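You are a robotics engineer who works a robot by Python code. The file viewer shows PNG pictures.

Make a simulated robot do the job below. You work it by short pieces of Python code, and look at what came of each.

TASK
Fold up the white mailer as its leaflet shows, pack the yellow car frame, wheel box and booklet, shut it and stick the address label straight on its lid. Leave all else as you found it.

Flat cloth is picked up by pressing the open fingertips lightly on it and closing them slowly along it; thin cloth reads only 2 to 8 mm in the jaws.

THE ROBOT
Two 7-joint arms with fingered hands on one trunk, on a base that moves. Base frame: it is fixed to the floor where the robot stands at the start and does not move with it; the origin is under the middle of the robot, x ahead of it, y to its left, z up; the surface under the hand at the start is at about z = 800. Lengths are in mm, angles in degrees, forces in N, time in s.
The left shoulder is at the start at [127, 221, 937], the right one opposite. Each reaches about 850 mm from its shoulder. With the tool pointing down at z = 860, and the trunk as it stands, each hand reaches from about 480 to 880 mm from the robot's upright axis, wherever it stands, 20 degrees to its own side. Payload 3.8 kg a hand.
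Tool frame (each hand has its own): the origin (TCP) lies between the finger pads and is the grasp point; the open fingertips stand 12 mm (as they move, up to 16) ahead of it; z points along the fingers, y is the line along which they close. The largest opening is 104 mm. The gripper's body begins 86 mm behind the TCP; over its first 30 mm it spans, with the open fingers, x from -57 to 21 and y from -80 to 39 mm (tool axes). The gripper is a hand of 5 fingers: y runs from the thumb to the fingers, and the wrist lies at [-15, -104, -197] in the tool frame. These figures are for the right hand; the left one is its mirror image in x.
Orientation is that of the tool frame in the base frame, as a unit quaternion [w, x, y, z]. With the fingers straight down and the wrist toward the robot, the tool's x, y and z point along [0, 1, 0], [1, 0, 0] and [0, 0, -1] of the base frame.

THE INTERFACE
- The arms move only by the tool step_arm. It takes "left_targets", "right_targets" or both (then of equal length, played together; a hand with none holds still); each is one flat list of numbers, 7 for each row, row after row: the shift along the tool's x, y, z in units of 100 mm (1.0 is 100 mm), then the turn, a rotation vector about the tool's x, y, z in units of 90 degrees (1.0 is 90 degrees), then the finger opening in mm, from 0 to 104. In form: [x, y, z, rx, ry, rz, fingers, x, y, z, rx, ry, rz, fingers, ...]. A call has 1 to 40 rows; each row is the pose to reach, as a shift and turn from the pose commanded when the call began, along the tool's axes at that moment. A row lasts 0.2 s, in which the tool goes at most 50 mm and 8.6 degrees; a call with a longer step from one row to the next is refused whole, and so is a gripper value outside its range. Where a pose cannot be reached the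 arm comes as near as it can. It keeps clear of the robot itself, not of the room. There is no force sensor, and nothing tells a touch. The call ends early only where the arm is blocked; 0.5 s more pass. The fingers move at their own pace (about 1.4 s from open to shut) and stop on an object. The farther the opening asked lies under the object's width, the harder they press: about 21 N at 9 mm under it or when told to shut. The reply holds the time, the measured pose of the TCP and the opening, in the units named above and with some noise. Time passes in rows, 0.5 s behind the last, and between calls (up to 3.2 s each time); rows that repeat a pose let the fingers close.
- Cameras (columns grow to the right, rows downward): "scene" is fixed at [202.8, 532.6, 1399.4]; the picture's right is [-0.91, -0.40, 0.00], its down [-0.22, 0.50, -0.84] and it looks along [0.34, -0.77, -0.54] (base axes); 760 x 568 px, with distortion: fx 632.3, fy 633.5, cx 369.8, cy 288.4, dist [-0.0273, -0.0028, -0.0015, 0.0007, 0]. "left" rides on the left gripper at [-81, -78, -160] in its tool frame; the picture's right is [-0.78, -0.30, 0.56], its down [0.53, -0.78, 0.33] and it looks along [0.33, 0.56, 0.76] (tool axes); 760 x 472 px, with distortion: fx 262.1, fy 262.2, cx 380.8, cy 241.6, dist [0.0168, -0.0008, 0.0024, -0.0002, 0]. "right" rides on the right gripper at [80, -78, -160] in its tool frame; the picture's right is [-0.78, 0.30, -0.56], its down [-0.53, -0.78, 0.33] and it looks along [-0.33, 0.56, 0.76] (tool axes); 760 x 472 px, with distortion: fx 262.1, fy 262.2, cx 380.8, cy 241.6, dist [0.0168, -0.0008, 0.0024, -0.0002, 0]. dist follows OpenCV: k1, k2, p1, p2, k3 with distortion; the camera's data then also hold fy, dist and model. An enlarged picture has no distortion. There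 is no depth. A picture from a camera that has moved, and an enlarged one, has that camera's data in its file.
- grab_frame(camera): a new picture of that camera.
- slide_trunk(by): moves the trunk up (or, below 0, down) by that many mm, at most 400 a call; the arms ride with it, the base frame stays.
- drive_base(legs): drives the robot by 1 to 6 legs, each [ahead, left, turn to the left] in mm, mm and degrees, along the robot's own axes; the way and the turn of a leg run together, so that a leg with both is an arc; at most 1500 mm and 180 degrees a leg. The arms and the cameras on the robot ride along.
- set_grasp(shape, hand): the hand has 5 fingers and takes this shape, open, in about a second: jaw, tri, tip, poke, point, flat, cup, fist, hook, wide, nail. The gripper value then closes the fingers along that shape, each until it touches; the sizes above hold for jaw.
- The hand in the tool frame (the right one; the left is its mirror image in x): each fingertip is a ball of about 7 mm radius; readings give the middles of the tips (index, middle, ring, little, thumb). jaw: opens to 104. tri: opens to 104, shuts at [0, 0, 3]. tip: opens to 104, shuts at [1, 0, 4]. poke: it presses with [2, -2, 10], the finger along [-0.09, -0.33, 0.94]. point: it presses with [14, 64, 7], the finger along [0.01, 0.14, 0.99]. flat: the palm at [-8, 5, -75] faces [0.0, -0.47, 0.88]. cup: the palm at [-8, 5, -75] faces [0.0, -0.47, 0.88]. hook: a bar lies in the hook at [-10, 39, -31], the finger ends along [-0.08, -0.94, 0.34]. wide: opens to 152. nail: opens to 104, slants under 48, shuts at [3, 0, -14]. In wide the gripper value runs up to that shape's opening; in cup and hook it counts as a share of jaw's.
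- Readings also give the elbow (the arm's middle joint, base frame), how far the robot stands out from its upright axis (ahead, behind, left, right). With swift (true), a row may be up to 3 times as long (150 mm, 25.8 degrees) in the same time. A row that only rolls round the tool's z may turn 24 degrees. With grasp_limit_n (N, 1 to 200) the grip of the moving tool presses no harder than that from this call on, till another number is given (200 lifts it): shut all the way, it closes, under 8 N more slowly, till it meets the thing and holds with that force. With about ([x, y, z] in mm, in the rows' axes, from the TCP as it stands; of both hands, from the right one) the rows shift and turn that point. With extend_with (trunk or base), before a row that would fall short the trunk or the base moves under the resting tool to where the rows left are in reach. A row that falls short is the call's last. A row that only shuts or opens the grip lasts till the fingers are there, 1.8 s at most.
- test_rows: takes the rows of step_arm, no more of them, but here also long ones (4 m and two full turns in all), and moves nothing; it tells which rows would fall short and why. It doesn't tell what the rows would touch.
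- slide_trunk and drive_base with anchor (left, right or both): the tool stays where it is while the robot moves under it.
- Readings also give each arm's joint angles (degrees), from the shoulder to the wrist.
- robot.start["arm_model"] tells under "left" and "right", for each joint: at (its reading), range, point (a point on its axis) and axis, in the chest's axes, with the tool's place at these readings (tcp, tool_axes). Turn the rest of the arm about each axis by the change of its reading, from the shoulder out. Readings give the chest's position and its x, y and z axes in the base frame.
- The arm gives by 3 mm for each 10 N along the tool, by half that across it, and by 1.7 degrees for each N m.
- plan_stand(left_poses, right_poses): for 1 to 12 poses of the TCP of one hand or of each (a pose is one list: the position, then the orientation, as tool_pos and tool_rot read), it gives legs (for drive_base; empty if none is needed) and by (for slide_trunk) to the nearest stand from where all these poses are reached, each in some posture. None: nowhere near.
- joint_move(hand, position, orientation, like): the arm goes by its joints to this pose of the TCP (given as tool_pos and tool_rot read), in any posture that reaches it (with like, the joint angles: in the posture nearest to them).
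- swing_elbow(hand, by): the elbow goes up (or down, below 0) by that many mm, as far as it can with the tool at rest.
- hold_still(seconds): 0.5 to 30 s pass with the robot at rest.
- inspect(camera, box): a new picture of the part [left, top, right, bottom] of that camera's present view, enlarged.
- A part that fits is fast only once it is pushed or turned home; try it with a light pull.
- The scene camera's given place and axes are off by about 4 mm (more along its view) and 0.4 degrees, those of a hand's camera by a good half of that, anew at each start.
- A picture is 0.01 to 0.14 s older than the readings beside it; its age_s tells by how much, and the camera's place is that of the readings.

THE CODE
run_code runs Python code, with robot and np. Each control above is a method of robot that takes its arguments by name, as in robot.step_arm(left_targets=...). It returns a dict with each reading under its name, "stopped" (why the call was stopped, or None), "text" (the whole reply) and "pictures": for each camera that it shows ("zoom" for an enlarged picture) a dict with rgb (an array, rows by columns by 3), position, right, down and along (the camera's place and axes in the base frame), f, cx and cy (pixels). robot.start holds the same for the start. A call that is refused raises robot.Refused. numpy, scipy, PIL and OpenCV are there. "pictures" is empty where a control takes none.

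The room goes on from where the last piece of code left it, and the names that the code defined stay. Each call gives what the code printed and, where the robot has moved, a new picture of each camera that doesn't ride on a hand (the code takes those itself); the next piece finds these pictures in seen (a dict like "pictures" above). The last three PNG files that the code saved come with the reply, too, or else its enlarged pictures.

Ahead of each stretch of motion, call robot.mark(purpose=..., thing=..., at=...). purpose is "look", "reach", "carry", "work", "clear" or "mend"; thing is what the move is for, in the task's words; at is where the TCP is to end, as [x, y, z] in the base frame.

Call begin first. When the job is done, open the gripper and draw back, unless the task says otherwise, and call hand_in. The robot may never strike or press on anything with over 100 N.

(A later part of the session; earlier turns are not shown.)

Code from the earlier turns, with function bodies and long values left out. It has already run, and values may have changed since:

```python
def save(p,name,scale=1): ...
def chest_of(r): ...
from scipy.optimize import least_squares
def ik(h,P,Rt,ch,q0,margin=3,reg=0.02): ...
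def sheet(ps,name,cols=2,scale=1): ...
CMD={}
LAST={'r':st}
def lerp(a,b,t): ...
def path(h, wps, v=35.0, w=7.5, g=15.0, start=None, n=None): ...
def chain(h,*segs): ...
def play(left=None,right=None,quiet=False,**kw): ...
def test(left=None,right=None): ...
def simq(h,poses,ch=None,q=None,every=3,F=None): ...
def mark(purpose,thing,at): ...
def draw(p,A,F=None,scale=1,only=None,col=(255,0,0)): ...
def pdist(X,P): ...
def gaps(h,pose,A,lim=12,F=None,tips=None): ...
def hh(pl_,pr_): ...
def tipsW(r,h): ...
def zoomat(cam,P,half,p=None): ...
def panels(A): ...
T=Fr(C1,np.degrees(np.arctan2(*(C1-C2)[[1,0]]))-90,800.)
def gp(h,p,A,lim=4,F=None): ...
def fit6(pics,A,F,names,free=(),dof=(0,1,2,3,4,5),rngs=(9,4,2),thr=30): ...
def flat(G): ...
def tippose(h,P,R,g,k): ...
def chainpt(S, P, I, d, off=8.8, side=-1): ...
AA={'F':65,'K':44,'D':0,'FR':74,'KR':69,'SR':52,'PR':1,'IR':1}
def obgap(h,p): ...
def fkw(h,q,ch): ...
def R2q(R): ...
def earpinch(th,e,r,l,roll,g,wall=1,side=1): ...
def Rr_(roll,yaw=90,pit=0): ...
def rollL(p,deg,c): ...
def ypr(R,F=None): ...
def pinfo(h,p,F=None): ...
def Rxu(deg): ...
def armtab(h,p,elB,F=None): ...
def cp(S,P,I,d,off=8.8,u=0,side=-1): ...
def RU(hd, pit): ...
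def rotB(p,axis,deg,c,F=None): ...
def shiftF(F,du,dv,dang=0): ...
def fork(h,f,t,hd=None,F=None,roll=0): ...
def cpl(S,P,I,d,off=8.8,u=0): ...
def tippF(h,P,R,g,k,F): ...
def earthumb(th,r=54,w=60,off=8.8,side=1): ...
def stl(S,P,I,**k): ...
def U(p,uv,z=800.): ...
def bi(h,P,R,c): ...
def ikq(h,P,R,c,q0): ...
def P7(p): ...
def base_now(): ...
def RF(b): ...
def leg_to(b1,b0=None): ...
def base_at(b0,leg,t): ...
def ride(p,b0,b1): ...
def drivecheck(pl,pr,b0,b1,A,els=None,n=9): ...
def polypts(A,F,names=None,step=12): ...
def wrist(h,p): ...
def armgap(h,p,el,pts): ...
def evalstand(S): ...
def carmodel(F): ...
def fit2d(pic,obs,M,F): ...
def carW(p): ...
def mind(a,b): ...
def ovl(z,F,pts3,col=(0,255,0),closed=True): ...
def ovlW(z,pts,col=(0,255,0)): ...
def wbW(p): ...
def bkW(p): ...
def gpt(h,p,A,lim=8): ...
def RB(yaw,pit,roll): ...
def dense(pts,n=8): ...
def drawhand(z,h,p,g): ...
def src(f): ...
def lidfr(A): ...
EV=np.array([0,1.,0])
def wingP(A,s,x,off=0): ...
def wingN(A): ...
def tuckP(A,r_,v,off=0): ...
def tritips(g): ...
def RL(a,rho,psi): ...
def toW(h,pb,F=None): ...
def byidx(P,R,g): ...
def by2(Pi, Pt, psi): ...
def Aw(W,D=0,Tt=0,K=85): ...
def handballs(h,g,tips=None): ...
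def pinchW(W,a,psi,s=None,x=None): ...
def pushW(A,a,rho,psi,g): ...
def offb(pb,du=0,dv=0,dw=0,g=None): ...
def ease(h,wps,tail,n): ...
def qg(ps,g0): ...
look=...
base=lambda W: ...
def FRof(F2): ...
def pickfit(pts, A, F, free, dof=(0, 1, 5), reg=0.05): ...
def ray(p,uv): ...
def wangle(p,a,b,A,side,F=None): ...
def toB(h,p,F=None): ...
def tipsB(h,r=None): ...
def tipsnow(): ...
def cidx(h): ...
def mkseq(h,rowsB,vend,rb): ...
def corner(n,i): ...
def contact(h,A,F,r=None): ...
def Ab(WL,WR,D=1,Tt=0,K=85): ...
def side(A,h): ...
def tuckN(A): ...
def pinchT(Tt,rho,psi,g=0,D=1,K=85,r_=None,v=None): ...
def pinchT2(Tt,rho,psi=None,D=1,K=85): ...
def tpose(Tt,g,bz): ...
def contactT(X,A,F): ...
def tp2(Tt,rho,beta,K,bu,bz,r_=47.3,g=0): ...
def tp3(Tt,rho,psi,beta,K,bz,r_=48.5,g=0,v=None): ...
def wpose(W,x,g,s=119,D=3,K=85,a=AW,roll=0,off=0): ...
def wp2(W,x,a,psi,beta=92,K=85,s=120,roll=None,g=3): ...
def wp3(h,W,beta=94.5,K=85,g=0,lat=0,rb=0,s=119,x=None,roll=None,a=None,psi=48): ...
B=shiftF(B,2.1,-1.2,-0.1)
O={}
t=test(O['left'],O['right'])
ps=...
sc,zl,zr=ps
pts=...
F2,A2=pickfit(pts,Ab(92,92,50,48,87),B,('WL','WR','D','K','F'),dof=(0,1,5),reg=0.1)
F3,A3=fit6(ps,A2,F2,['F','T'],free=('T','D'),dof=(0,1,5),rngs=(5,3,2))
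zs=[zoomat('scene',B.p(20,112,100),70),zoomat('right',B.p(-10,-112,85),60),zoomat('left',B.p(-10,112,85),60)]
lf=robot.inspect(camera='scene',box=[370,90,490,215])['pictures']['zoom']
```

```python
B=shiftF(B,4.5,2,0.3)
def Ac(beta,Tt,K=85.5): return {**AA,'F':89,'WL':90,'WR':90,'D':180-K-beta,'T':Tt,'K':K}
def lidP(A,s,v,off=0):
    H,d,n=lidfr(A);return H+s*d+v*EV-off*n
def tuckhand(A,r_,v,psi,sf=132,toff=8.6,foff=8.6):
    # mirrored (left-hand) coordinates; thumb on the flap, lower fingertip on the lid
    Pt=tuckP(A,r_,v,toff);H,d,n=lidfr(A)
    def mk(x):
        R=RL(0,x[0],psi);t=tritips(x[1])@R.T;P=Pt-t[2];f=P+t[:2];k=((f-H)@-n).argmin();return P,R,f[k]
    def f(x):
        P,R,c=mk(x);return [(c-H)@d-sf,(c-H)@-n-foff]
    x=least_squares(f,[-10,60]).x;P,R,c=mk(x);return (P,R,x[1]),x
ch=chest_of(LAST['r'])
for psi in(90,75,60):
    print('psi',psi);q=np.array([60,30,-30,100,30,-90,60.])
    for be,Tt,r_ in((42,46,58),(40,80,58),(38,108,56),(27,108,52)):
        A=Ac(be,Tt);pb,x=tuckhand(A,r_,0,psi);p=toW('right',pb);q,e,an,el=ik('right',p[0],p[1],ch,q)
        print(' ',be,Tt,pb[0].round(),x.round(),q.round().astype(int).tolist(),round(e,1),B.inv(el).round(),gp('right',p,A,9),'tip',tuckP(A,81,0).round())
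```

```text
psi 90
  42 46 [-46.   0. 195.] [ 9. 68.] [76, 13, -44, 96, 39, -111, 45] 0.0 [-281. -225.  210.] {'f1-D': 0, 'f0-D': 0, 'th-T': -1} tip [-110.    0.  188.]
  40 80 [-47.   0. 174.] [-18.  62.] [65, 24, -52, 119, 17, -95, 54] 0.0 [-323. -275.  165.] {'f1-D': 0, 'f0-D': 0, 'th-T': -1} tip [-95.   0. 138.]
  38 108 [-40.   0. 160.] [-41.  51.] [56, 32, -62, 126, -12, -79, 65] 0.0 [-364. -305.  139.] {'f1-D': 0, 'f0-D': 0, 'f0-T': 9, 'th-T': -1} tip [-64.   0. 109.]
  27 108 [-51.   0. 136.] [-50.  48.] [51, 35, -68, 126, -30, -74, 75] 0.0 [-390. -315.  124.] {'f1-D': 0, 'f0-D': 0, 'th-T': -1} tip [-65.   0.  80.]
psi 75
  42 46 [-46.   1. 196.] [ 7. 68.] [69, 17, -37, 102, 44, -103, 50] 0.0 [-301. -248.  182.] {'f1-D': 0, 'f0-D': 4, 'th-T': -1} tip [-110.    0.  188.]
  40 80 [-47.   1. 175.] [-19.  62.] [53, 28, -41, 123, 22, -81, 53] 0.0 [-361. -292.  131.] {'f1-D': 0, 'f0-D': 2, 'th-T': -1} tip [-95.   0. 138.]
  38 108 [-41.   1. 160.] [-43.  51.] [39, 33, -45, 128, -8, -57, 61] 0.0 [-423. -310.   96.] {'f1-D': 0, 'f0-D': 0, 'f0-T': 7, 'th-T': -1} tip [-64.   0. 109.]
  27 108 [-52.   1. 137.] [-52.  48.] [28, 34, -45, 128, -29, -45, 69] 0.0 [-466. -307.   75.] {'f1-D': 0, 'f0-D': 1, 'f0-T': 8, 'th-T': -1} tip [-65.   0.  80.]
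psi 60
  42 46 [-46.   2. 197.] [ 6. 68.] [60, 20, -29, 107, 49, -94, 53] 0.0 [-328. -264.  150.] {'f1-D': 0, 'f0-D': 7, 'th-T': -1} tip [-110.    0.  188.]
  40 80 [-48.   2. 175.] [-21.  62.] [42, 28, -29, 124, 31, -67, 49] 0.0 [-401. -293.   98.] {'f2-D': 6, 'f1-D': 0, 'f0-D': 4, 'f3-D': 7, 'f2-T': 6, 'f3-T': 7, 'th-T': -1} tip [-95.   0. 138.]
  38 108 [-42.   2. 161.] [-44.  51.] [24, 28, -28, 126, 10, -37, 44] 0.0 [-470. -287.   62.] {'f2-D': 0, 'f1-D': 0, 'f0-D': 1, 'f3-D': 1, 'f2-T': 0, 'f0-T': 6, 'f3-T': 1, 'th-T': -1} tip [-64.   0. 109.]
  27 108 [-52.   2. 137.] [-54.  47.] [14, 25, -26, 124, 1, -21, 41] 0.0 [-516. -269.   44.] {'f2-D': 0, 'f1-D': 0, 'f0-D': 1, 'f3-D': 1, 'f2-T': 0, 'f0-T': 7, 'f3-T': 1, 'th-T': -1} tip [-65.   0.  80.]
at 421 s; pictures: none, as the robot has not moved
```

```python
VR=-5
RP=[toW('right',tuckhand(Ac(be,Tt),r_,-VR,82)[0]) for be,Tt,r_ in((42,46,58),(38,106,56),(27,106,52))]
A=Ac(42,46);PN=panels(A)
ql=np.array(LAST['r']['left_joint angles'],float)
res=[]
for g in(0,40,70,95):
  Pb,rb_,nb=handballs('left',g)
  for a in(-75,-60,-45,-30,-15,0,15):
    for rho in(0,20,40,55):
      for psi in(15,30,45,60,75):
        R=RL(a,rho,psi);t=tritips(g)@R.T;k=t[:2,0].argmin()
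        if g==0: k=t[:,0].argmin()
        c=np.array([79.3+0.079*72+8.8,15,72]);P=c-t[k]
        X=P+Pb@R.T
        d=np.min([pdist(X,PN[n]) for n in('K','D','T','SL','PL','WL')],0)-rb_
        far=np.linalg.norm(X-c,axis=1)>28
        cl=d[far].min()
        if cl<6 or d.min()<-2.5 or (X[:,2]-rb_).min()<15: continue
        p=toW('left',(P,R,g));hc=min(hh(p,r_)[0] for r_ in RP)
        if hc<20: continue
        q,e,an,el=ik('left',p[0],p[1],ch,np.array([70,35,-25,80,70,-80,60.]),margin=7)
        if e>0.5 or an>0.5: continue
        res.append((g,a,rho,psi,k,round(cl),hc,q.round().astype(int).tolist(),R[0].round(2).tolist()))
print(len(res))
for x in sorted(res,key=lambda x:-x[7][3])[:40]: print(x)
```

```text
1
(95, 15, 55, 45, np.int64(1), 9, 36, [93, -4, -39, 18, 60, -90, 65], [-0.68, 0.55, -0.47])
at 421 s; pictures: none, as the robot has not moved
```

```python
res=[]
for vc in(50,75,98):
 RP=[toW('right',tuckhand(Ac(be,Tt),r_,-(vc-22),82)[0]) for be,Tt,r_ in((42,46,58),(38,106,56),(27,106,52))]
 for g in(0,50,75,100):
  Pb,rb_,nb=handballs('left',g)
  for a in(-45,-30,-15,0,15,30):
    for rho in(0,20,40,55,70):
      for psi in(0,15,30,45,60):
        R=RL(a,rho,psi);t=tritips(g)@R.T;k=t[:2,0].argmin()
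        if g==0: k=t[:,0].argmin()
        c=np.array([79.3+0.079*72+8.8,vc,72]);P=c-t[k]
        X=P+Pb@R.T
        d=np.min([pdist(X,PN[n]) for n in('K','D','T','SL','PL','WL')],0)-rb_
        far=np.linalg.norm(X-c,axis=1)>28
        cl=d[far].min()
        if cl<5 or d.min()<-2.5 or (X[:,2]-rb_).min()<15: continue
        p=toW('left',(P,R,g));hc=min(hh(p,r_)[0] for r_ in RP)
        if hc<15: continue
        q,e,an,el=ik('left',p[0],p[1],ch,np.array([70,35,-25,80,70,-80,60.]),margin=7)
        if e>0.5 or an>0.5: continue
        res.append((vc,g,a,rho,psi,int(k),round(cl),hc,q.round().astype(int).tolist(),R[0].round(2).tolist()))
print(len(res))
for x in sorted(res,key=lambda x:-x[8][3])[:45]: print(x)
```

```text
103
(98, 75, 0, 55, 0, 1, 7, 52, [47, 25, -18, 78, 78, -67, 88], [-0.82, 0.57, 0.0])
(98, 75, 15, 55, 15, 1, 8, 53, [60, 25, -29, 76, 65, -79, 95], [-0.83, 0.55, -0.07])
(98, 50, 0, 55, 0, 1, 6, 75, [48, 24, -19, 75, 78, -66, 85], [-0.82, 0.57, 0.0])
(98, 50, 15, 55, 15, 1, 5, 74, [60, 24, -29, 74, 65, -78, 93], [-0.83, 0.55, -0.07])
(98, 75, -30, 0, 60, 0, 9, 70, [60, 30, -33, 74, 74, -70, 5], [0.43, 0.87, -0.25])
(98, 100, -15, 20, 60, 0, 8, 58, [65, 28, -36, 73, 71, -81, 31], [0.04, 0.91, -0.42])
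(98, 100, -15, 20, 0, 1, 6, 49, [39, 16, -4, 71, 94, -67, 32], [-0.34, 0.91, -0.24])
(98, 100, -15, 40, 0, 1, 6, 45, [44, 20, -9, 70, 93, -70, 56], [-0.64, 0.74, -0.2])
(98, 100, 0, 55, 15, 1, 8, 30, [59, 24, -24, 69, 79, -79, 79], [-0.79, 0.57, -0.21])
(98, 75, 0, 70, 0, 1, 5, 68, [56, 23, -21, 68, 80, -77, 97], [-0.94, 0.34, 0.0])
(98, 50, 0, 70, 0, 1, 7, 85, [56, 22, -21, 66, 80, -76, 95], [-0.94, 0.34, 0.0])
(98, 75, 0, 55, 15, 1, 12, 52, [59, 23, -24, 65, 79, -79, 77], [-0.79, 0.57, -0.21])
(98, 100, -15, 55, 0, 1, 7, 49, [49, 21, -12, 65, 92, -74, 71], [-0.82, 0.55, -0.15])
(98, 75, -30, 0, 45, 0, 10, 106, [57, 25, -24, 64, 82, -73, -1], [0.35, 0.87, -0.35])
(98, 75, 30, 55, 30, 1, 5, 54, [74, 17, -40, 64, 56, -93, 96], [-0.85, 0.5, -0.16])
(98, 100, 15, 55, 30, 1, 9, 31, [71, 20, -34, 63, 67, -90, 84], [-0.78, 0.55, -0.28])
(98, 50, 0, 55, 15, 1, 6, 75, [60, 22, -24, 62, 79, -78, 74], [-0.79, 0.57, -0.21])
(98, 75, -15, 55, 0, 1, 10, 63, [51, 20, -12, 61, 92, -74, 68], [-0.82, 0.55, -0.15])
(98, 75, 15, 55, 30, 1, 10, 53, [72, 20, -34, 60, 67, -89, 82], [-0.78, 0.55, -0.28])
(98, 75, 30, 70, 15, 1, 5, 67, [75, 16, -37, 59, 58, -94, 106], [-0.95, 0.3, -0.08])
(98, 100, 15, 70, 15, 1, 6, 49, [71, 19, -31, 59, 70, -90, 97], [-0.93, 0.33, -0.16])
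(75, 100, -45, 0, 60, 0, 7, 101, [67, 22, -31, 58, 79, -80, -15], [0.61, 0.71, -0.35])
(98, 50, 30, 70, 15, 1, 7, 74, [74, 16, -37, 58, 58, -93, 105], [-0.95, 0.3, -0.08])
(98, 100, -45, 0, 60, 0, 7, 101, [66, 24, -30, 58, 79, -81, -17], [0.61, 0.71, -0.35])
(98, 0, 30, 55, 30, 1, 5, 78, [75, 17, -40, 57, 55, -89, 90], [-0.85, 0.5, -0.16])
(98, 50, -15, 55, 0, 1, 6, 82, [52, 18, -12, 57, 91, -74, 66], [-0.82, 0.55, -0.15])
(98, 75, 15, 70, 15, 1, 9, 67, [71, 19, -31, 57, 70, -89, 95], [-0.93, 0.33, -0.16])
(98, 100, -30, 0, 30, 0, 7, 101, [54, 21, -15, 57, 89, -78, -4], [0.25, 0.87, -0.43])
(98, 0, 30, 70, 15, 1, 6, 91, [73, 17, -37, 55, 58, -90, 101], [-0.95, 0.3, -0.08])
(98, 100, -30, 20, 60, 0, 11, 86, [70, 22, -32, 55, 77, -87, 8], [0.24, 0.81, -0.53])
(75, 75, -45, 0, 60, 0, 10, 94, [69, 20, -31, 54, 78, -79, -17], [0.61, 0.71, -0.35])
(75, 100, -30, 20, 60, 0, 10, 86, [71, 20, -33, 54, 76, -86, 10], [0.24, 0.81, -0.53])
(98, 50, 15, 70, 15, 1, 9, 86, [71, 18, -31, 54, 69, -88, 93], [-0.93, 0.33, -0.16])
(98, 75, -45, 0, 60, 0, 11, 94, [68, 22, -30, 54, 79, -81, -18], [0.61, 0.71, -0.35])
(98, 75, -15, 70, 0, 1, 7, 77, [57, 19, -14, 54, 91, -80, 81], [-0.94, 0.33, -0.09])
(98, 75, -30, 0, 30, 0, 12, 107, [57, 20, -15, 53, 89, -77, -6], [0.25, 0.87, -0.43])
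(98, 100, 0, 55, 30, 1, 13, 29, [71, 19, -28, 53, 77, -90, 67], [-0.71, 0.57, -0.41])
(98, 50, -15, 70, 0, 1, 9, 91, [58, 18, -14, 50, 91, -80, 78], [-0.94, 0.33, -0.09])
(98, 100, -15, 55, 15, 1, 12, 47, [62, 19, -17, 50, 89, -86, 59], [-0.75, 0.55, -0.36])
(98, 100, 0, 70, 15, 1, 9, 54, [69, 19, -24, 50, 80, -89, 83], [-0.91, 0.34, -0.24])
(75, 100, -30, 20, 45, 0, 8, 86, [67, 19, -25, 49, 82, -85, 10], [0.09, 0.81, -0.57])
(98, 0, 15, 70, 15, 1, 7, 113, [71, 17, -31, 49, 69, -86, 89], [-0.93, 0.33, -0.16])
(98, 50, -45, 0, 60, 0, 16, 87, [71, 20, -30, 49, 78, -80, -20], [0.61, 0.71, -0.35])
(98, 75, -30, 20, 60, 0, 15, 91, [72, 20, -32, 49, 76, -86, 6], [0.24, 0.81, -0.53])
(98, 75, 0, 55, 30, 1, 11, 51, [72, 18, -28, 48, 76, -89, 64], [-0.71, 0.57, -0.41])
at 421 s; pictures: none, as the robot has not moved
```

```python
VT2=68
A=Ac(42.5,46)
def backstop(vc=84,a=-20,rho=14,psi=60,g=100,gap=0,w=73):
    R=RL(a,rho,psi);t=tritips(g)@R.T;k=t[:2,0].argmin();m=t[:2].mean(0)
    P=np.array([79.3+0.079*w+8.8+gap-t[k,0],vc-m[1],w-m[2]]);return (P,R,g)
bs=backstop();pL=toW('left',bs)
print(bs[0].round(),gp('left',pL,A,16),ik('left',pL[0],pL[1],ch,np.array([70,35,-25,80,70,-80,60.]))[0].round())
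for be,Tt,r_ in((42,46,58),(38,106,56),(27,106,52),(0,90,52)):
    p=toW('right',tuckhand(Ac(be,Tt),r_,-VT2,80)[0]);q,e,an,el=ik('right',p[0],p[1],ch,np.array([60,10,-30,100,30,-90,60.]));print(hh(pL,p),q.round(),round(e,1),B.inv(el).round())
c=toB('right',CMD['right']);print(c[0].round(1))
top=tuckhand(A,58,-VT2,80,toff=11,foff=8.6)[0]
w1=(c[0]+[0,4,1],c[1],30)
w2=(c[0]+[-42,12,2],c[1],34)
w3=(c[0]+[-62,62,22],lerp(c,top,0.2)[1],44)
w4=(np.array([-75,165,225.]),lerp(c,top,0.6)[1],56)
w5=(np.array([-52,70,245.]),lerp(c,top,0.9)[1],64)
w6=(top[0]+[0,18,26],top[1],top[2])
Rr1=[toW('right',w1)]*4
Rr1+=chain('right',([toW('right',w1)],dict(n=1)),([toW('right',w2)],dict(n=3)),([toW('right',w) for w in(w3,w4,w5,w6)],dict(v=30,w=8)),([toW('right',top)],dict(n=3)))[1:]
Rr1=qg(Rr1,30)
cl=toB('left',CMD['left']);Lhold=toW('left',(cl[0]+[0,3.5,0],cl[1],0))
for i,p in enumerate(Rr1[3:]): print(i,B.inv(p[0]).round(),round(p[2]),gp('right',p,A,12),hh(Lhold,p)[0])
simq('right',Rr1,every=3);test([Lhold],Rr1)
```

```text
[ 45. 105.  89.] {'f2-K': 13, 'f1-K': 3, 'f0-K': 0, 'f1-D': 11, 'f0-D': 1, 'th-D': 10, 'th-FL': 13, 'f2-KL': 14, 'th-WL': 1, 'f2-SL': 12, 'th-SL': 1, 'f2-PL': 13, 'th-PL': 1, 'th-IL': 3} [ 64.  28. -36.  74.  71. -77.  26.]
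(52, np.str_('cam'), np.str_('palm')) [  71.    4.  -41.   95.   34. -108.   50.] 0.0 [-281. -181.  189.]
(64, np.str_('th'), np.str_('f0')) [ 49.  21. -57. 122. -15. -72.  62.] 0.0 [-368. -254.  101.]
(61, np.str_('th'), np.str_('f0')) [ 43.  25. -62. 122. -33. -64.  72.] 0.0 [-397. -268.   86.]
(46, np.str_('th'), np.str_('f0')) [ 48.  30. -84. 111. -63. -67. 104.] 0.0 [-392. -289.  102.]
[-36.3 112.7 136.8]
0 [ -36. -117.  138.] 30 {'f0-WR': 9, 'th-WR': 7} 84
1 [ -50. -119.  138.] 30 {'f0-WR': 12, 'th-WR': 7} 87
2 [ -64. -122.  139.] 30 {} 91
3 [ -78. -125.  139.] 34 {} 96
4 [ -87. -145.  147.] 38 {} 136
5 [ -95. -166.  155.] 42 {} 167
6 [ -96. -174.  167.] 42 {} 185
7 [ -91. -172.  180.] 48 {} 195
8 [ -86. -170.  194.] 48 {} 206
9 [ -81. -168.  208.] 53 {} 216
10 [ -76. -166.  221.] 53 {} 218
11 [ -70. -146.  229.] 58 {} 204
12 [ -64. -120.  235.] 58 {} 187
13 [-58. -93. 240.] 62 {} 171
14 [-52. -67. 244.] 62 {} 159
15 [-50. -38. 239.] 62 {} 140
16 [-48.  -9. 234.] 62 {} 125
17 [-47.  20. 229.] 62 {} 100
18 [-45.  49. 224.] 68 {} 77
19 [-45.  55. 215.] 68 {} 67
20 [-45.  61. 207.] 68 {'f1-D': 6, 'f0-D': 9, 'th-T': 10} 57
21 [-45.  67. 198.] 68 {'f1-D': 0, 'f0-D': 2, 'th-T': 1} 47
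0 [16, 32, -37, 121, -59, -56, 147] 0.0 0.0 [-512. -296.   57.]
3 [16, 32, -37, 121, -59, -56, 147] 0.0 0.0 [-512. -296.   57.]
6 [9, 37, -36, 129, -61, -59, 149] 0.0 0.0 [-546. -315.   67.]
9 [6, 69, -18, 141, -18, -51, 136] 4.6 0.6 [-554. -423.  198.]
10 [13, 75, -17, 141, 1, -49, 125] 4.3 0.6 [-543. -434.  228.]
12 [35, 75, -22, 137, 36, -54, 95] 0.0 0.0 [-514. -436.  242.]
15 [67, 52, -36, 121, 57, -83, 66] 0.0 0.0 [-395. -388.  224.]
18 [83, 31, -48, 104, 59, -98, 59] 0.0 0.0 [-307. -311.  252.]
21 [88, 16, -55, 92, 57, -100, 60] 0.0 0.0 [-270. -240.  266.]
24 [86, 15, -57, 92, 55, -98, 61] 0.0 0.0 [-269. -231.  255.]
every row is in reach
left fingertips at the last pose, as now bent (base frame): [[466.0, -22.0, 942.0], [466.0, -20.0, 929.0], [408.0, 23.0, 919.0], [405.0, 29.0, 908.0], [457.0, -31.0, 936.0]]
right fingertips at the last pose, as now bent (base frame): [[449.0, -55.0, 995.0], [439.0, -70.0, 994.0], [434.0, -99.0, 1060.0], [429.0, -111.0, 1063.0], [432.0, -58.0, 998.0]]
at 421 s; pictures: scene
```

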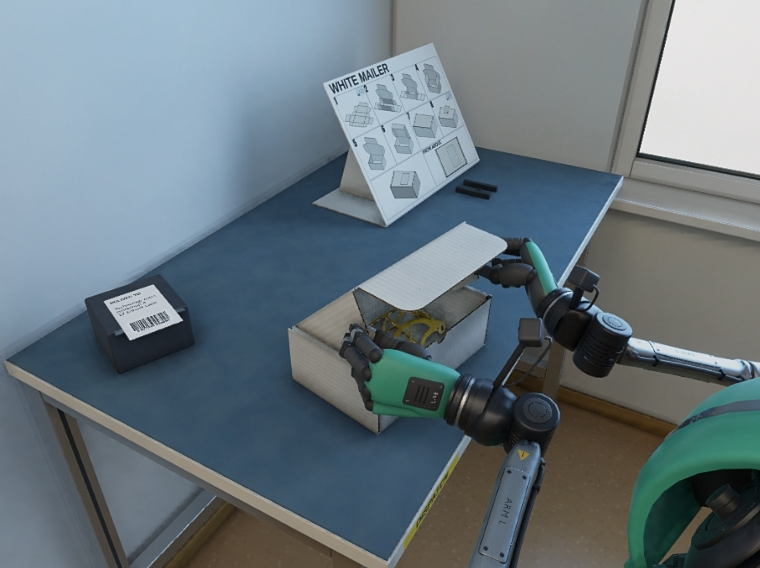

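```python
def leave(h):
    c=toB(h,CMD[h]);P=c[0].copy();P[1]=116.5
    w1=(P+[0,0,1.5],c[1],30)
    w2=(P+[-27,7,9],RL(56,-42,48),34)
    w3=(np.array([-68,158,152.]),RL(38,-36,48),42)
    return w1,w2,w3
w1,w2,w3=leave('right')
w4=(np.array([-52,168,212.]),RL(16,-16,58),54)
w5=(np.array([-46,85,243.]),RL(4,0,72),62)
w6=(top[0]+[0,20,26],top[1],top[2])
Rr1=[toW('right',w1)]*4
Rr1+=chain('right',([toW('right',w1)],dict(n=1)),([toW('right',w2)],dict(n=2)),([toW('right',w) for w in(w3,w4,w5,w6)],dict(v=32,w=8)),([toW('right',top)],dict(n=3)))[1:]
Rr1=qg(Rr1,30)
for i,p in enumerate(Rr1[3:]): print(i,B.inv(p[0]).round(),round(p[2]),gp('right',p,A,12),hh(Lhold,p)[0])
simq('right',Rr1,every=3);test([Lhold],Rr1)
print(CMD['left'][2],cl[0])
```

```text
0 [ -36. -116.  138.] 30 {'f0-WR': 9, 'th-WR': 7} 84
1 [ -50. -120.  142.] 30 {'f0-WR': 11, 'th-WR': 6} 96
2 [ -63. -123.  146.] 34 {} 110
3 [ -65. -137.  148.] 34 {} 136
4 [ -67. -151.  151.] 40 {} 162
5 [ -66. -159.  158.] 40 {} 181
6 [ -63. -161.  171.] 46 {} 193
7 [ -59. -163.  185.] 46 {} 208
8 [ -56. -166.  198.] 51 {} 223
9 [ -52. -168.  211.] 51 {} 234
10 [ -50. -146.  220.] 56 {} 216
11 [ -49. -122.  229.] 56 {} 199
12 [-47. -98. 238.] 61 {} 182
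13 [-46. -71. 241.] 61 {} 165
14 [-46. -42. 237.] 64 {} 144
15 [-45. -12. 232.] 64 {} 127
16 [-45.  18. 228.] 64 {} 102
17 [-45.  47. 224.] 68 {} 78
18 [-45.  54. 215.] 68 {} 67
19 [-45.  61. 207.] 68 {'f1-D': 6, 'f0-D': 9, 'th-T': 10} 57
20 [-45.  67. 198.] 68 {'f1-D': 0, 'f0-D': 2, 'th-T': 1} 47
0 [16, 32, -37, 122, -59, -56, 147] 0.0 0.0 [-511. -296.   57.]
3 [16, 32, -37, 122, -59, -56, 147] 0.0 0.0 [-511. -296.   57.]
6 [12, 50, -31, 132, -44, -50, 142] 0.0 0.0 [-537. -367.  111.]
9 [25, 75, -30, 134, -7, -37, 128] 0.0 0.0 [-528. -433.  229.]
12 [54, 73, -37, 126, 54, -46, 74] 0.0 0.0 [-489. -435.  255.]
15 [79, 49, -47, 113, 63, -81, 60] 0.0 0.0 [-367. -377.  253.]
18 [88, 31, -56, 102, 62, -93, 61] 0.0 0.0 [-300. -307.  272.]
21 [91, 18, -61, 93, 61, -95, 62] 0.0 0.0 [-271. -249.  281.]
23 [90, 17, -63, 92, 59, -94, 64] 0.0 0.0 [-269. -242.  274.]
every row is in reach
left fingertips at the last pose, as now bent (base frame): [[466.0, -22.0, 942.0], [466.0, -20.0, 929.0], [408.0, 23.0, 919.0], [405.0, 29.0, 908.0], [457.0, -31.0, 936.0]]
right fingertips at the last pose, as now bent (base frame): [[449.0, -55.0, 995.0], [439.0, -70.0, 994.0], [434.0, -99.0, 1060.0], [429.0, -111.0, 1063.0], [432.0, -58.0, 998.0]]
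0 [-37.16108255 107.83870448 134.67414245]
at 421 s; pictures: scene
```

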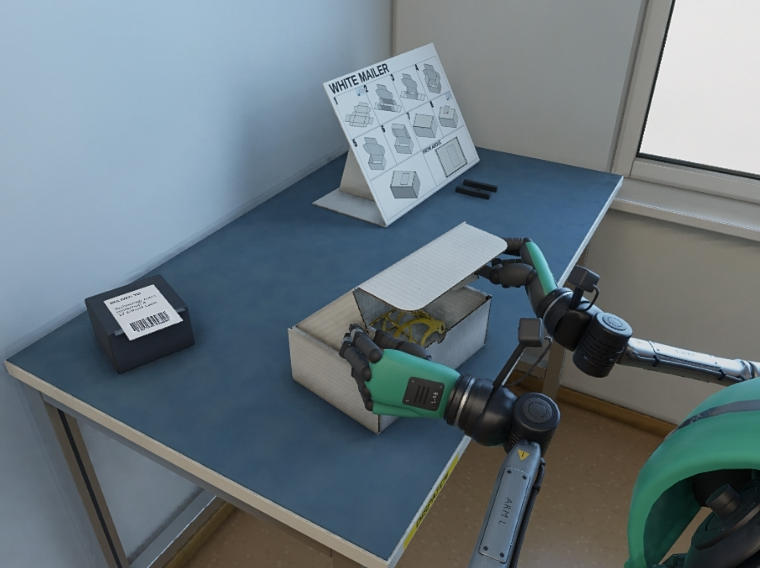

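```python
Lhold=toW('left',(cl[0]+[0,5.3,0],cl[1],0))
mark('reach','white mailer: lid top and tuck flap',Rr1[-1][0])
r=play([Lhold],Rr1[:-3])
A=Ac(42.5,46)
sc=zoomat('scene',B.p(0,0,110),190);zl=zoomat('left',B.p(-20,60,130),140);zr=zoomat('right',B.p(-40,20,170),170)
ps=(sc,zl,zr)
F3,A3=fit6(ps,A,B,['F','T'],free=('T','D'),dof=(0,1,5),rngs=(7,4,2))
sheet([dict(p,rgb=draw(p,A,B,only=['D','T','WL','WR','F','K'])) for p in ps],'z.png',2)
```

```text
left uvw [-38.5 114.6 136.6] err [-1.3  1.5  1.9] ang 0.4 open 0.0 q [33, 31, -61, 119, -61, -86, 149] elb [-375.  401.   72.]
right uvw [-44.9  49.3 225.4] err [0.  1.8 1.5] ang 0.3 open 67.9 q [93, 19, -61, 92, 62, -96, 62] elb [-267. -250.  288.]
fit6 n [59, 15, 22] med 0.39 [-15.4  -4.4  -7.   -3.6  -0.3] {'T': 42.4, 'D': 51.7}
at 426 s; pictures: scene, z.png
```

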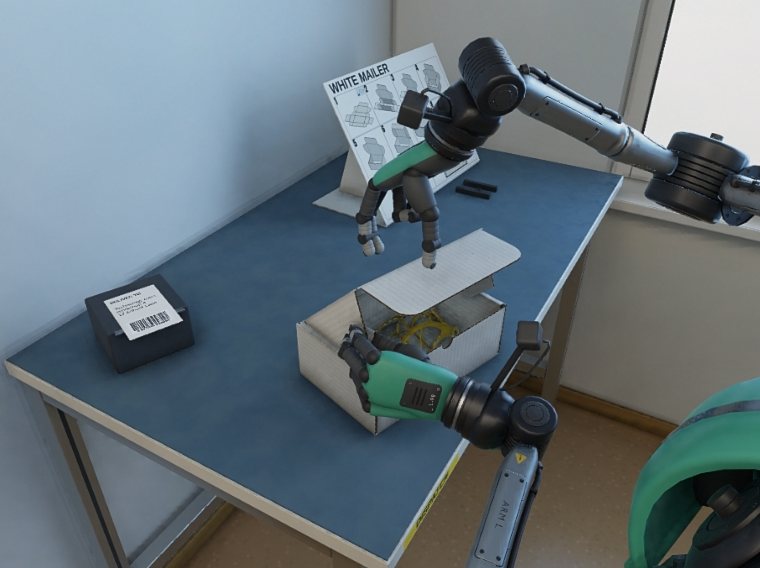

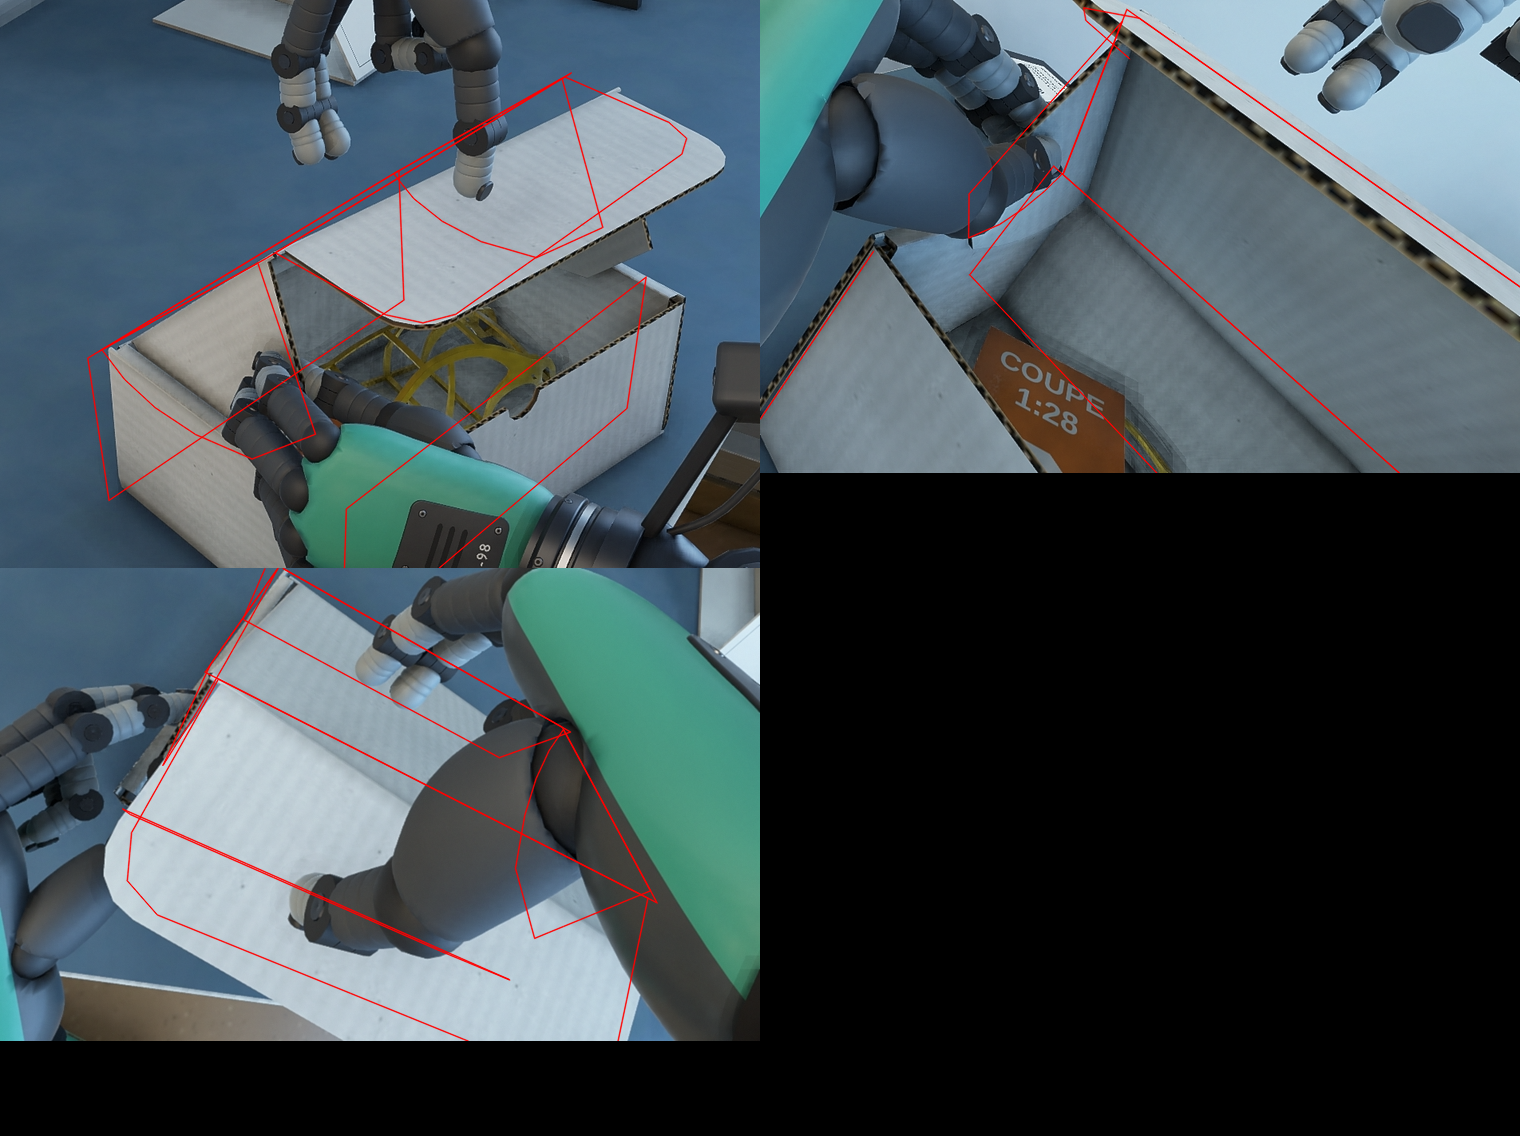

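```python
B=shiftF(B,-15.4,-4.4,-7)
A=Ac(42.8,44)
F3,A3=fit6(ps,A,B,['F','T'],free=('T','D','F'),dof=(0,1,5),rngs=(5,3,2))
sheet([dict(p,rgb=draw(p,A3,F3,only=['D','T','WL','WR','F','K'])) for p in ps],'z.png',2)
print([T.inv(B.p(u,v,0)).round() for u,v in((-80,125),(-80,-125))], B.inv(np.r_[LAST['r']['robot x, y, heading'][:2],800]),B.ang)
print(tipsB('left').round(1))
```

```text
fit6 n [60, 15, 22] med 0.21 [-3.7  0.2 -0.   3.1 -1.9  2.5] {'T': 47.1, 'D': 49.8, 'F': 91.5}
[array([  97., -147.,    0.]), array([  18., -384.,    0.])] [-576.49329732    7.37596581    0.        ] -24.725397146963772
[[-31.8 118.  143.9]
 [-33.5 120.3 129.4]
 [-36.2 106.8 135.6]]
at 426 s; pictures: z.png
```

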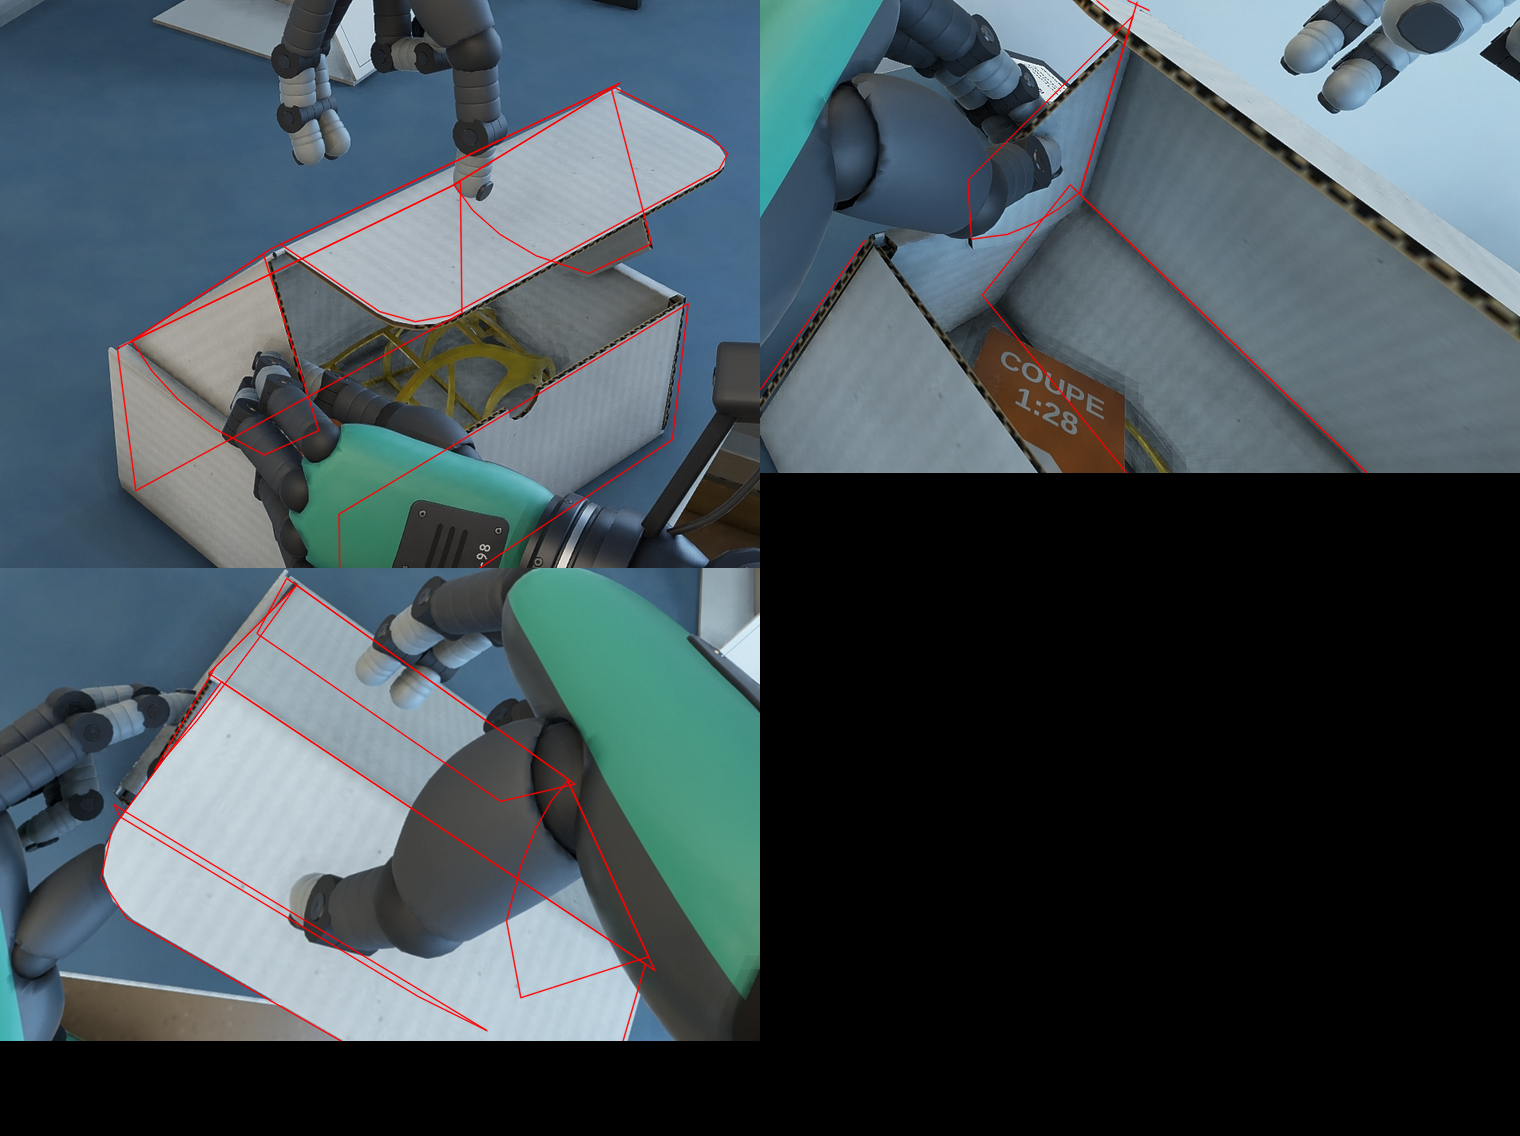

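```python
A=Ac(43,45)
top=tuckhand(A,58,-VT2,80,toff=9,foff=7.5)[0]
Rland=path('right',[toW('right',(top[0]+[0,2,8],top[1],CMD['right'][2])),toW('right',(top[0],top[1],CMD['right'][2]))],n=3)
print(top[2],CMD['right'][2])
bs=backstop(vc=84,a=-20,rho=20,gap=1)
c=toB('left',CMD['left']);print(c[0].round(1),pinfo('left',CMD['left']))
P=c[0].copy();P[1]=116.5
w1=(P+[0,0,1.5],c[1],30)
w2=(P+[-27,7,9],RL(61,-42,48),34)
w3=(np.array([-64,162,150.]),RL(42,-34,48),44)
w4=(np.array([5,190,160.]),RL(8,-5,52),76)
w5=(bs[0]+[12,24,42],lerp(w4,bs,0.9)[1],100)
w6=(bs[0]+[10,0,4],bs[1],100)
Ll=[toW('left',w1)]*4
Ll+=chain('left',([toW('left',w1)],dict(n=1)),([toW('left',w2)],dict(n=2)),([toW('left',w) for w in(w3,w4,w5)],dict(v=30,w=8,g=12)),([toW('left',w6)],dict(n=3)),([toW('left',bs)],dict(n=2)))[1:]
Ll=qg(Ll,30)
for i,p in enumerate(Ll[3:]): print(i,B.inv(p[0]).round(),round(p[2]),gp('left',p,A,10),hh(p,Rland[-1])[0])
simq('left',Ll,every=3);test(Ll,Rland)
```

```text
67.49506147377707 68.4783157412354
[-35.9 114.  134.7] ('P', [-36.0, 114.0, 135.0], 'head', 74, 'y', [0.25, 0.9, 0.35], 'z', [0.97, -0.22, -0.12], 'g', 0, 'thumb', [-35.0, 106.0, 131.0], 'idx', [-30.0, 117.0, 142.0], 'mid', [-31.0, 124.0, 126.0])
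0 [-36. 116. 136.] 30 {'f0-WL': 10, 'th-WL': 8} 53
1 [-49. 120. 140.] 30 {'th-WL': 6} 54
2 [-63. 124. 144.] 34 {} 58
3 [-63. 138. 146.] 38 {} 66
4 [-64. 152. 148.] 41 {} 75
5 [-60. 164. 151.] 46 {} 84
6 [-49. 168. 152.] 51 {} 88
7 [-37. 173. 154.] 57 {} 91
8 [-25. 178. 156.] 62 {} 94
9 [-14. 182. 157.] 67 {} 79
10 [ -2. 187. 159.] 73 {} 69
11 [ 10. 185. 158.] 78 {} 64
12 [ 22. 171. 153.] 84 {} 62
13 [ 35. 157. 147.] 89 {} 69
14 [ 47. 143. 142.] 95 {} 69
15 [ 59. 129. 137.] 100 {} 63
16 [ 59. 121. 124.] 100 {} 63
17 [ 58. 113. 111.] 100 {'th-WL': 8} 65
18 [ 57. 105.  99.] 100 {'th-WL': 1} 65
19 [ 52. 105.  97.] 100 {'f1-K': 8, 'f0-K': 5, 'f0-D': 7, 'th-WL': 1} 62
20 [ 47. 105.  95.] 100 {'f1-K': 3, 'f0-K': 0, 'f0-D': 3, 'th-WL': 1} 59
0 [33, 31, -61, 119, -61, -86, 149] 0.0 0.0 [-405.  362.   75.]
3 [33, 31, -61, 119, -61, -86, 149] 0.0 0.0 [-405.  362.   75.]
6 [31, 48, -57, 133, -48, -77, 146] 0.0 0.0 [-432.  433.  117.]
9 [39, 70, -51, 137, -16, -54, 137] 0.0 0.0 [-447.  499.  213.]
12 [60, 73, -55, 124, 39, -38, 95] 0.0 0.0 [-427.  505.  254.]
15 [73, 57, -56, 100, 81, -53, 48] 0.0 0.0 [-356.  467.  244.]
18 [84, 32, -59, 62, 94, -75, 21] 0.0 0.0 [-265.  369.  252.]
21 [82, 27, -60, 56, 94, -75, 17] 0.0 0.0 [-256.  345.  241.]
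23 [81, 29, -60, 60, 94, -74, 19] 0.0 0.0 [-262.  355.  236.]
every row is in reach
left fingertips at the last pose, as now bent (base frame): [[531.0, -73.0, 894.0], [535.0, -61.0, 887.0], [580.0, -28.0, 933.0], [588.0, -18.0, 930.0], [524.0, -61.0, 897.0]]
right fingertips at the last pose, as now bent (base frame): [[474.0, -68.0, 990.0], [466.0, -83.0, 987.0], [421.0, -92.0, 1050.0], [415.0, -103.0, 1054.0], [395.0, -43.0, 1004.0]]
at 426 s; pictures: scene
```

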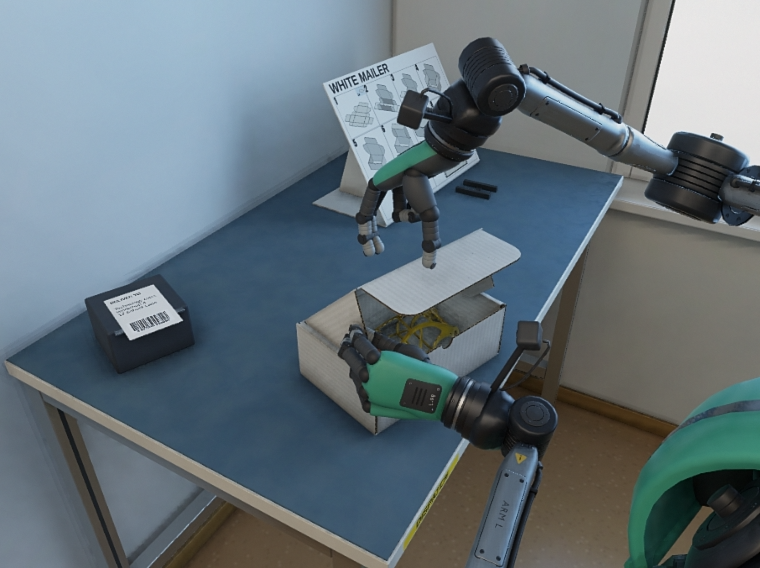

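```python
bs=backstop(vc=84,a=-26,rho=25,gap=1)
w5=(bs[0]+[12,24,42],lerp(w4,bs,0.9)[1],100)
w6=(bs[0]+[10,0,4],bs[1],100)
Ll=[toW('left',w1)]*4
Ll+=chain('left',([toW('left',w1)],dict(n=1)),([toW('left',w2)],dict(n=2)),([toW('left',w) for w in(w3,w4,w5)],dict(v=30,w=8,g=12)),([toW('left',w6)],dict(n=3)),([toW('left',bs)],dict(n=2)))[1:]
Ll=qg(Ll,30)
Ll[0]=(CMD['left'][0],CMD['left'][1],30);Ll[1]=Ll[0]
print([gp('left',p,A,10) for p in Ll[-5:]],min(hh(p,Rland[-1])[0] for p in Ll))
t=test(Ll,Rland)
if t.startswith('every'):
    mark('reach','white mailer: steady the back wall',Ll[-1][0])
    r=play(Ll,Rland)
    sc=zoomat('scene',B.p(0,0,110),190);zl=zoomat('left',B.p(60,70,100),120);zr=zoomat('right',B.p(-40,20,170),170)
    ps=(sc,zl,zr)
    sheet([dict(p,rgb=draw(p,A,B,only=['D','T','WL','WR','F','K'])) for p in ps],'z.png',2)
    for h in('left','right'): print(h,B.inv(tipsW(r,h))[[0,1,4]].round(1).tolist(),r[h+'_fingertips'][:2])
```

```text
[{}, {}, {}, {'f1-K': 8, 'f0-K': 5, 'f0-D': 7}, {'f1-K': 4, 'f0-K': 0, 'f0-D': 4}] 53
every row is in reach
left fingertips at the last pose, as now bent (base frame): [[537.0, -69.0, 897.0], [541.0, -59.0, 890.0], [593.0, -30.0, 931.0], [602.0, -21.0, 927.0], [531.0, -57.0, 901.0]]
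right fingertips at the last pose, as now bent (base frame): [[474.0, -68.0, 990.0], [466.0, -83.0, 987.0], [421.0, -92.0, 1050.0], [415.0, -103.0, 1054.0], [395.0, -43.0, 1004.0]]
left uvw [ 48.9 111.6 100.1] err [-3.   0.8  2.4] ang 0.2 open 94.7 q [85, 22, -61, 44, 100, -82, 8] elb [-241.  324.  250.]
right uvw [-44.7  67.7 199.1] err [-0.5  0.3  1. ] ang 0.3 open 67.9 q [91, 16, -63, 94, 58, -98, 72] elb [-222. -263.  277.]
left [[92.6, 78.5, 82.7], [95.2, 90.8, 70.2], [0.7, 136.1, 120.4]] [[-9.2, 56.7, 2.3], [8.4, 58.1, 4.0]]
right [[-5.1, 76.6, 189.1], [-4.3, 60.6, 187.3], [-87.7, 68.9, 203.6]] [[8.1, 40.8, 4.4], [-7.9, 41.8, 3.2]]
at 431 s; pictures: scene, z.png
```

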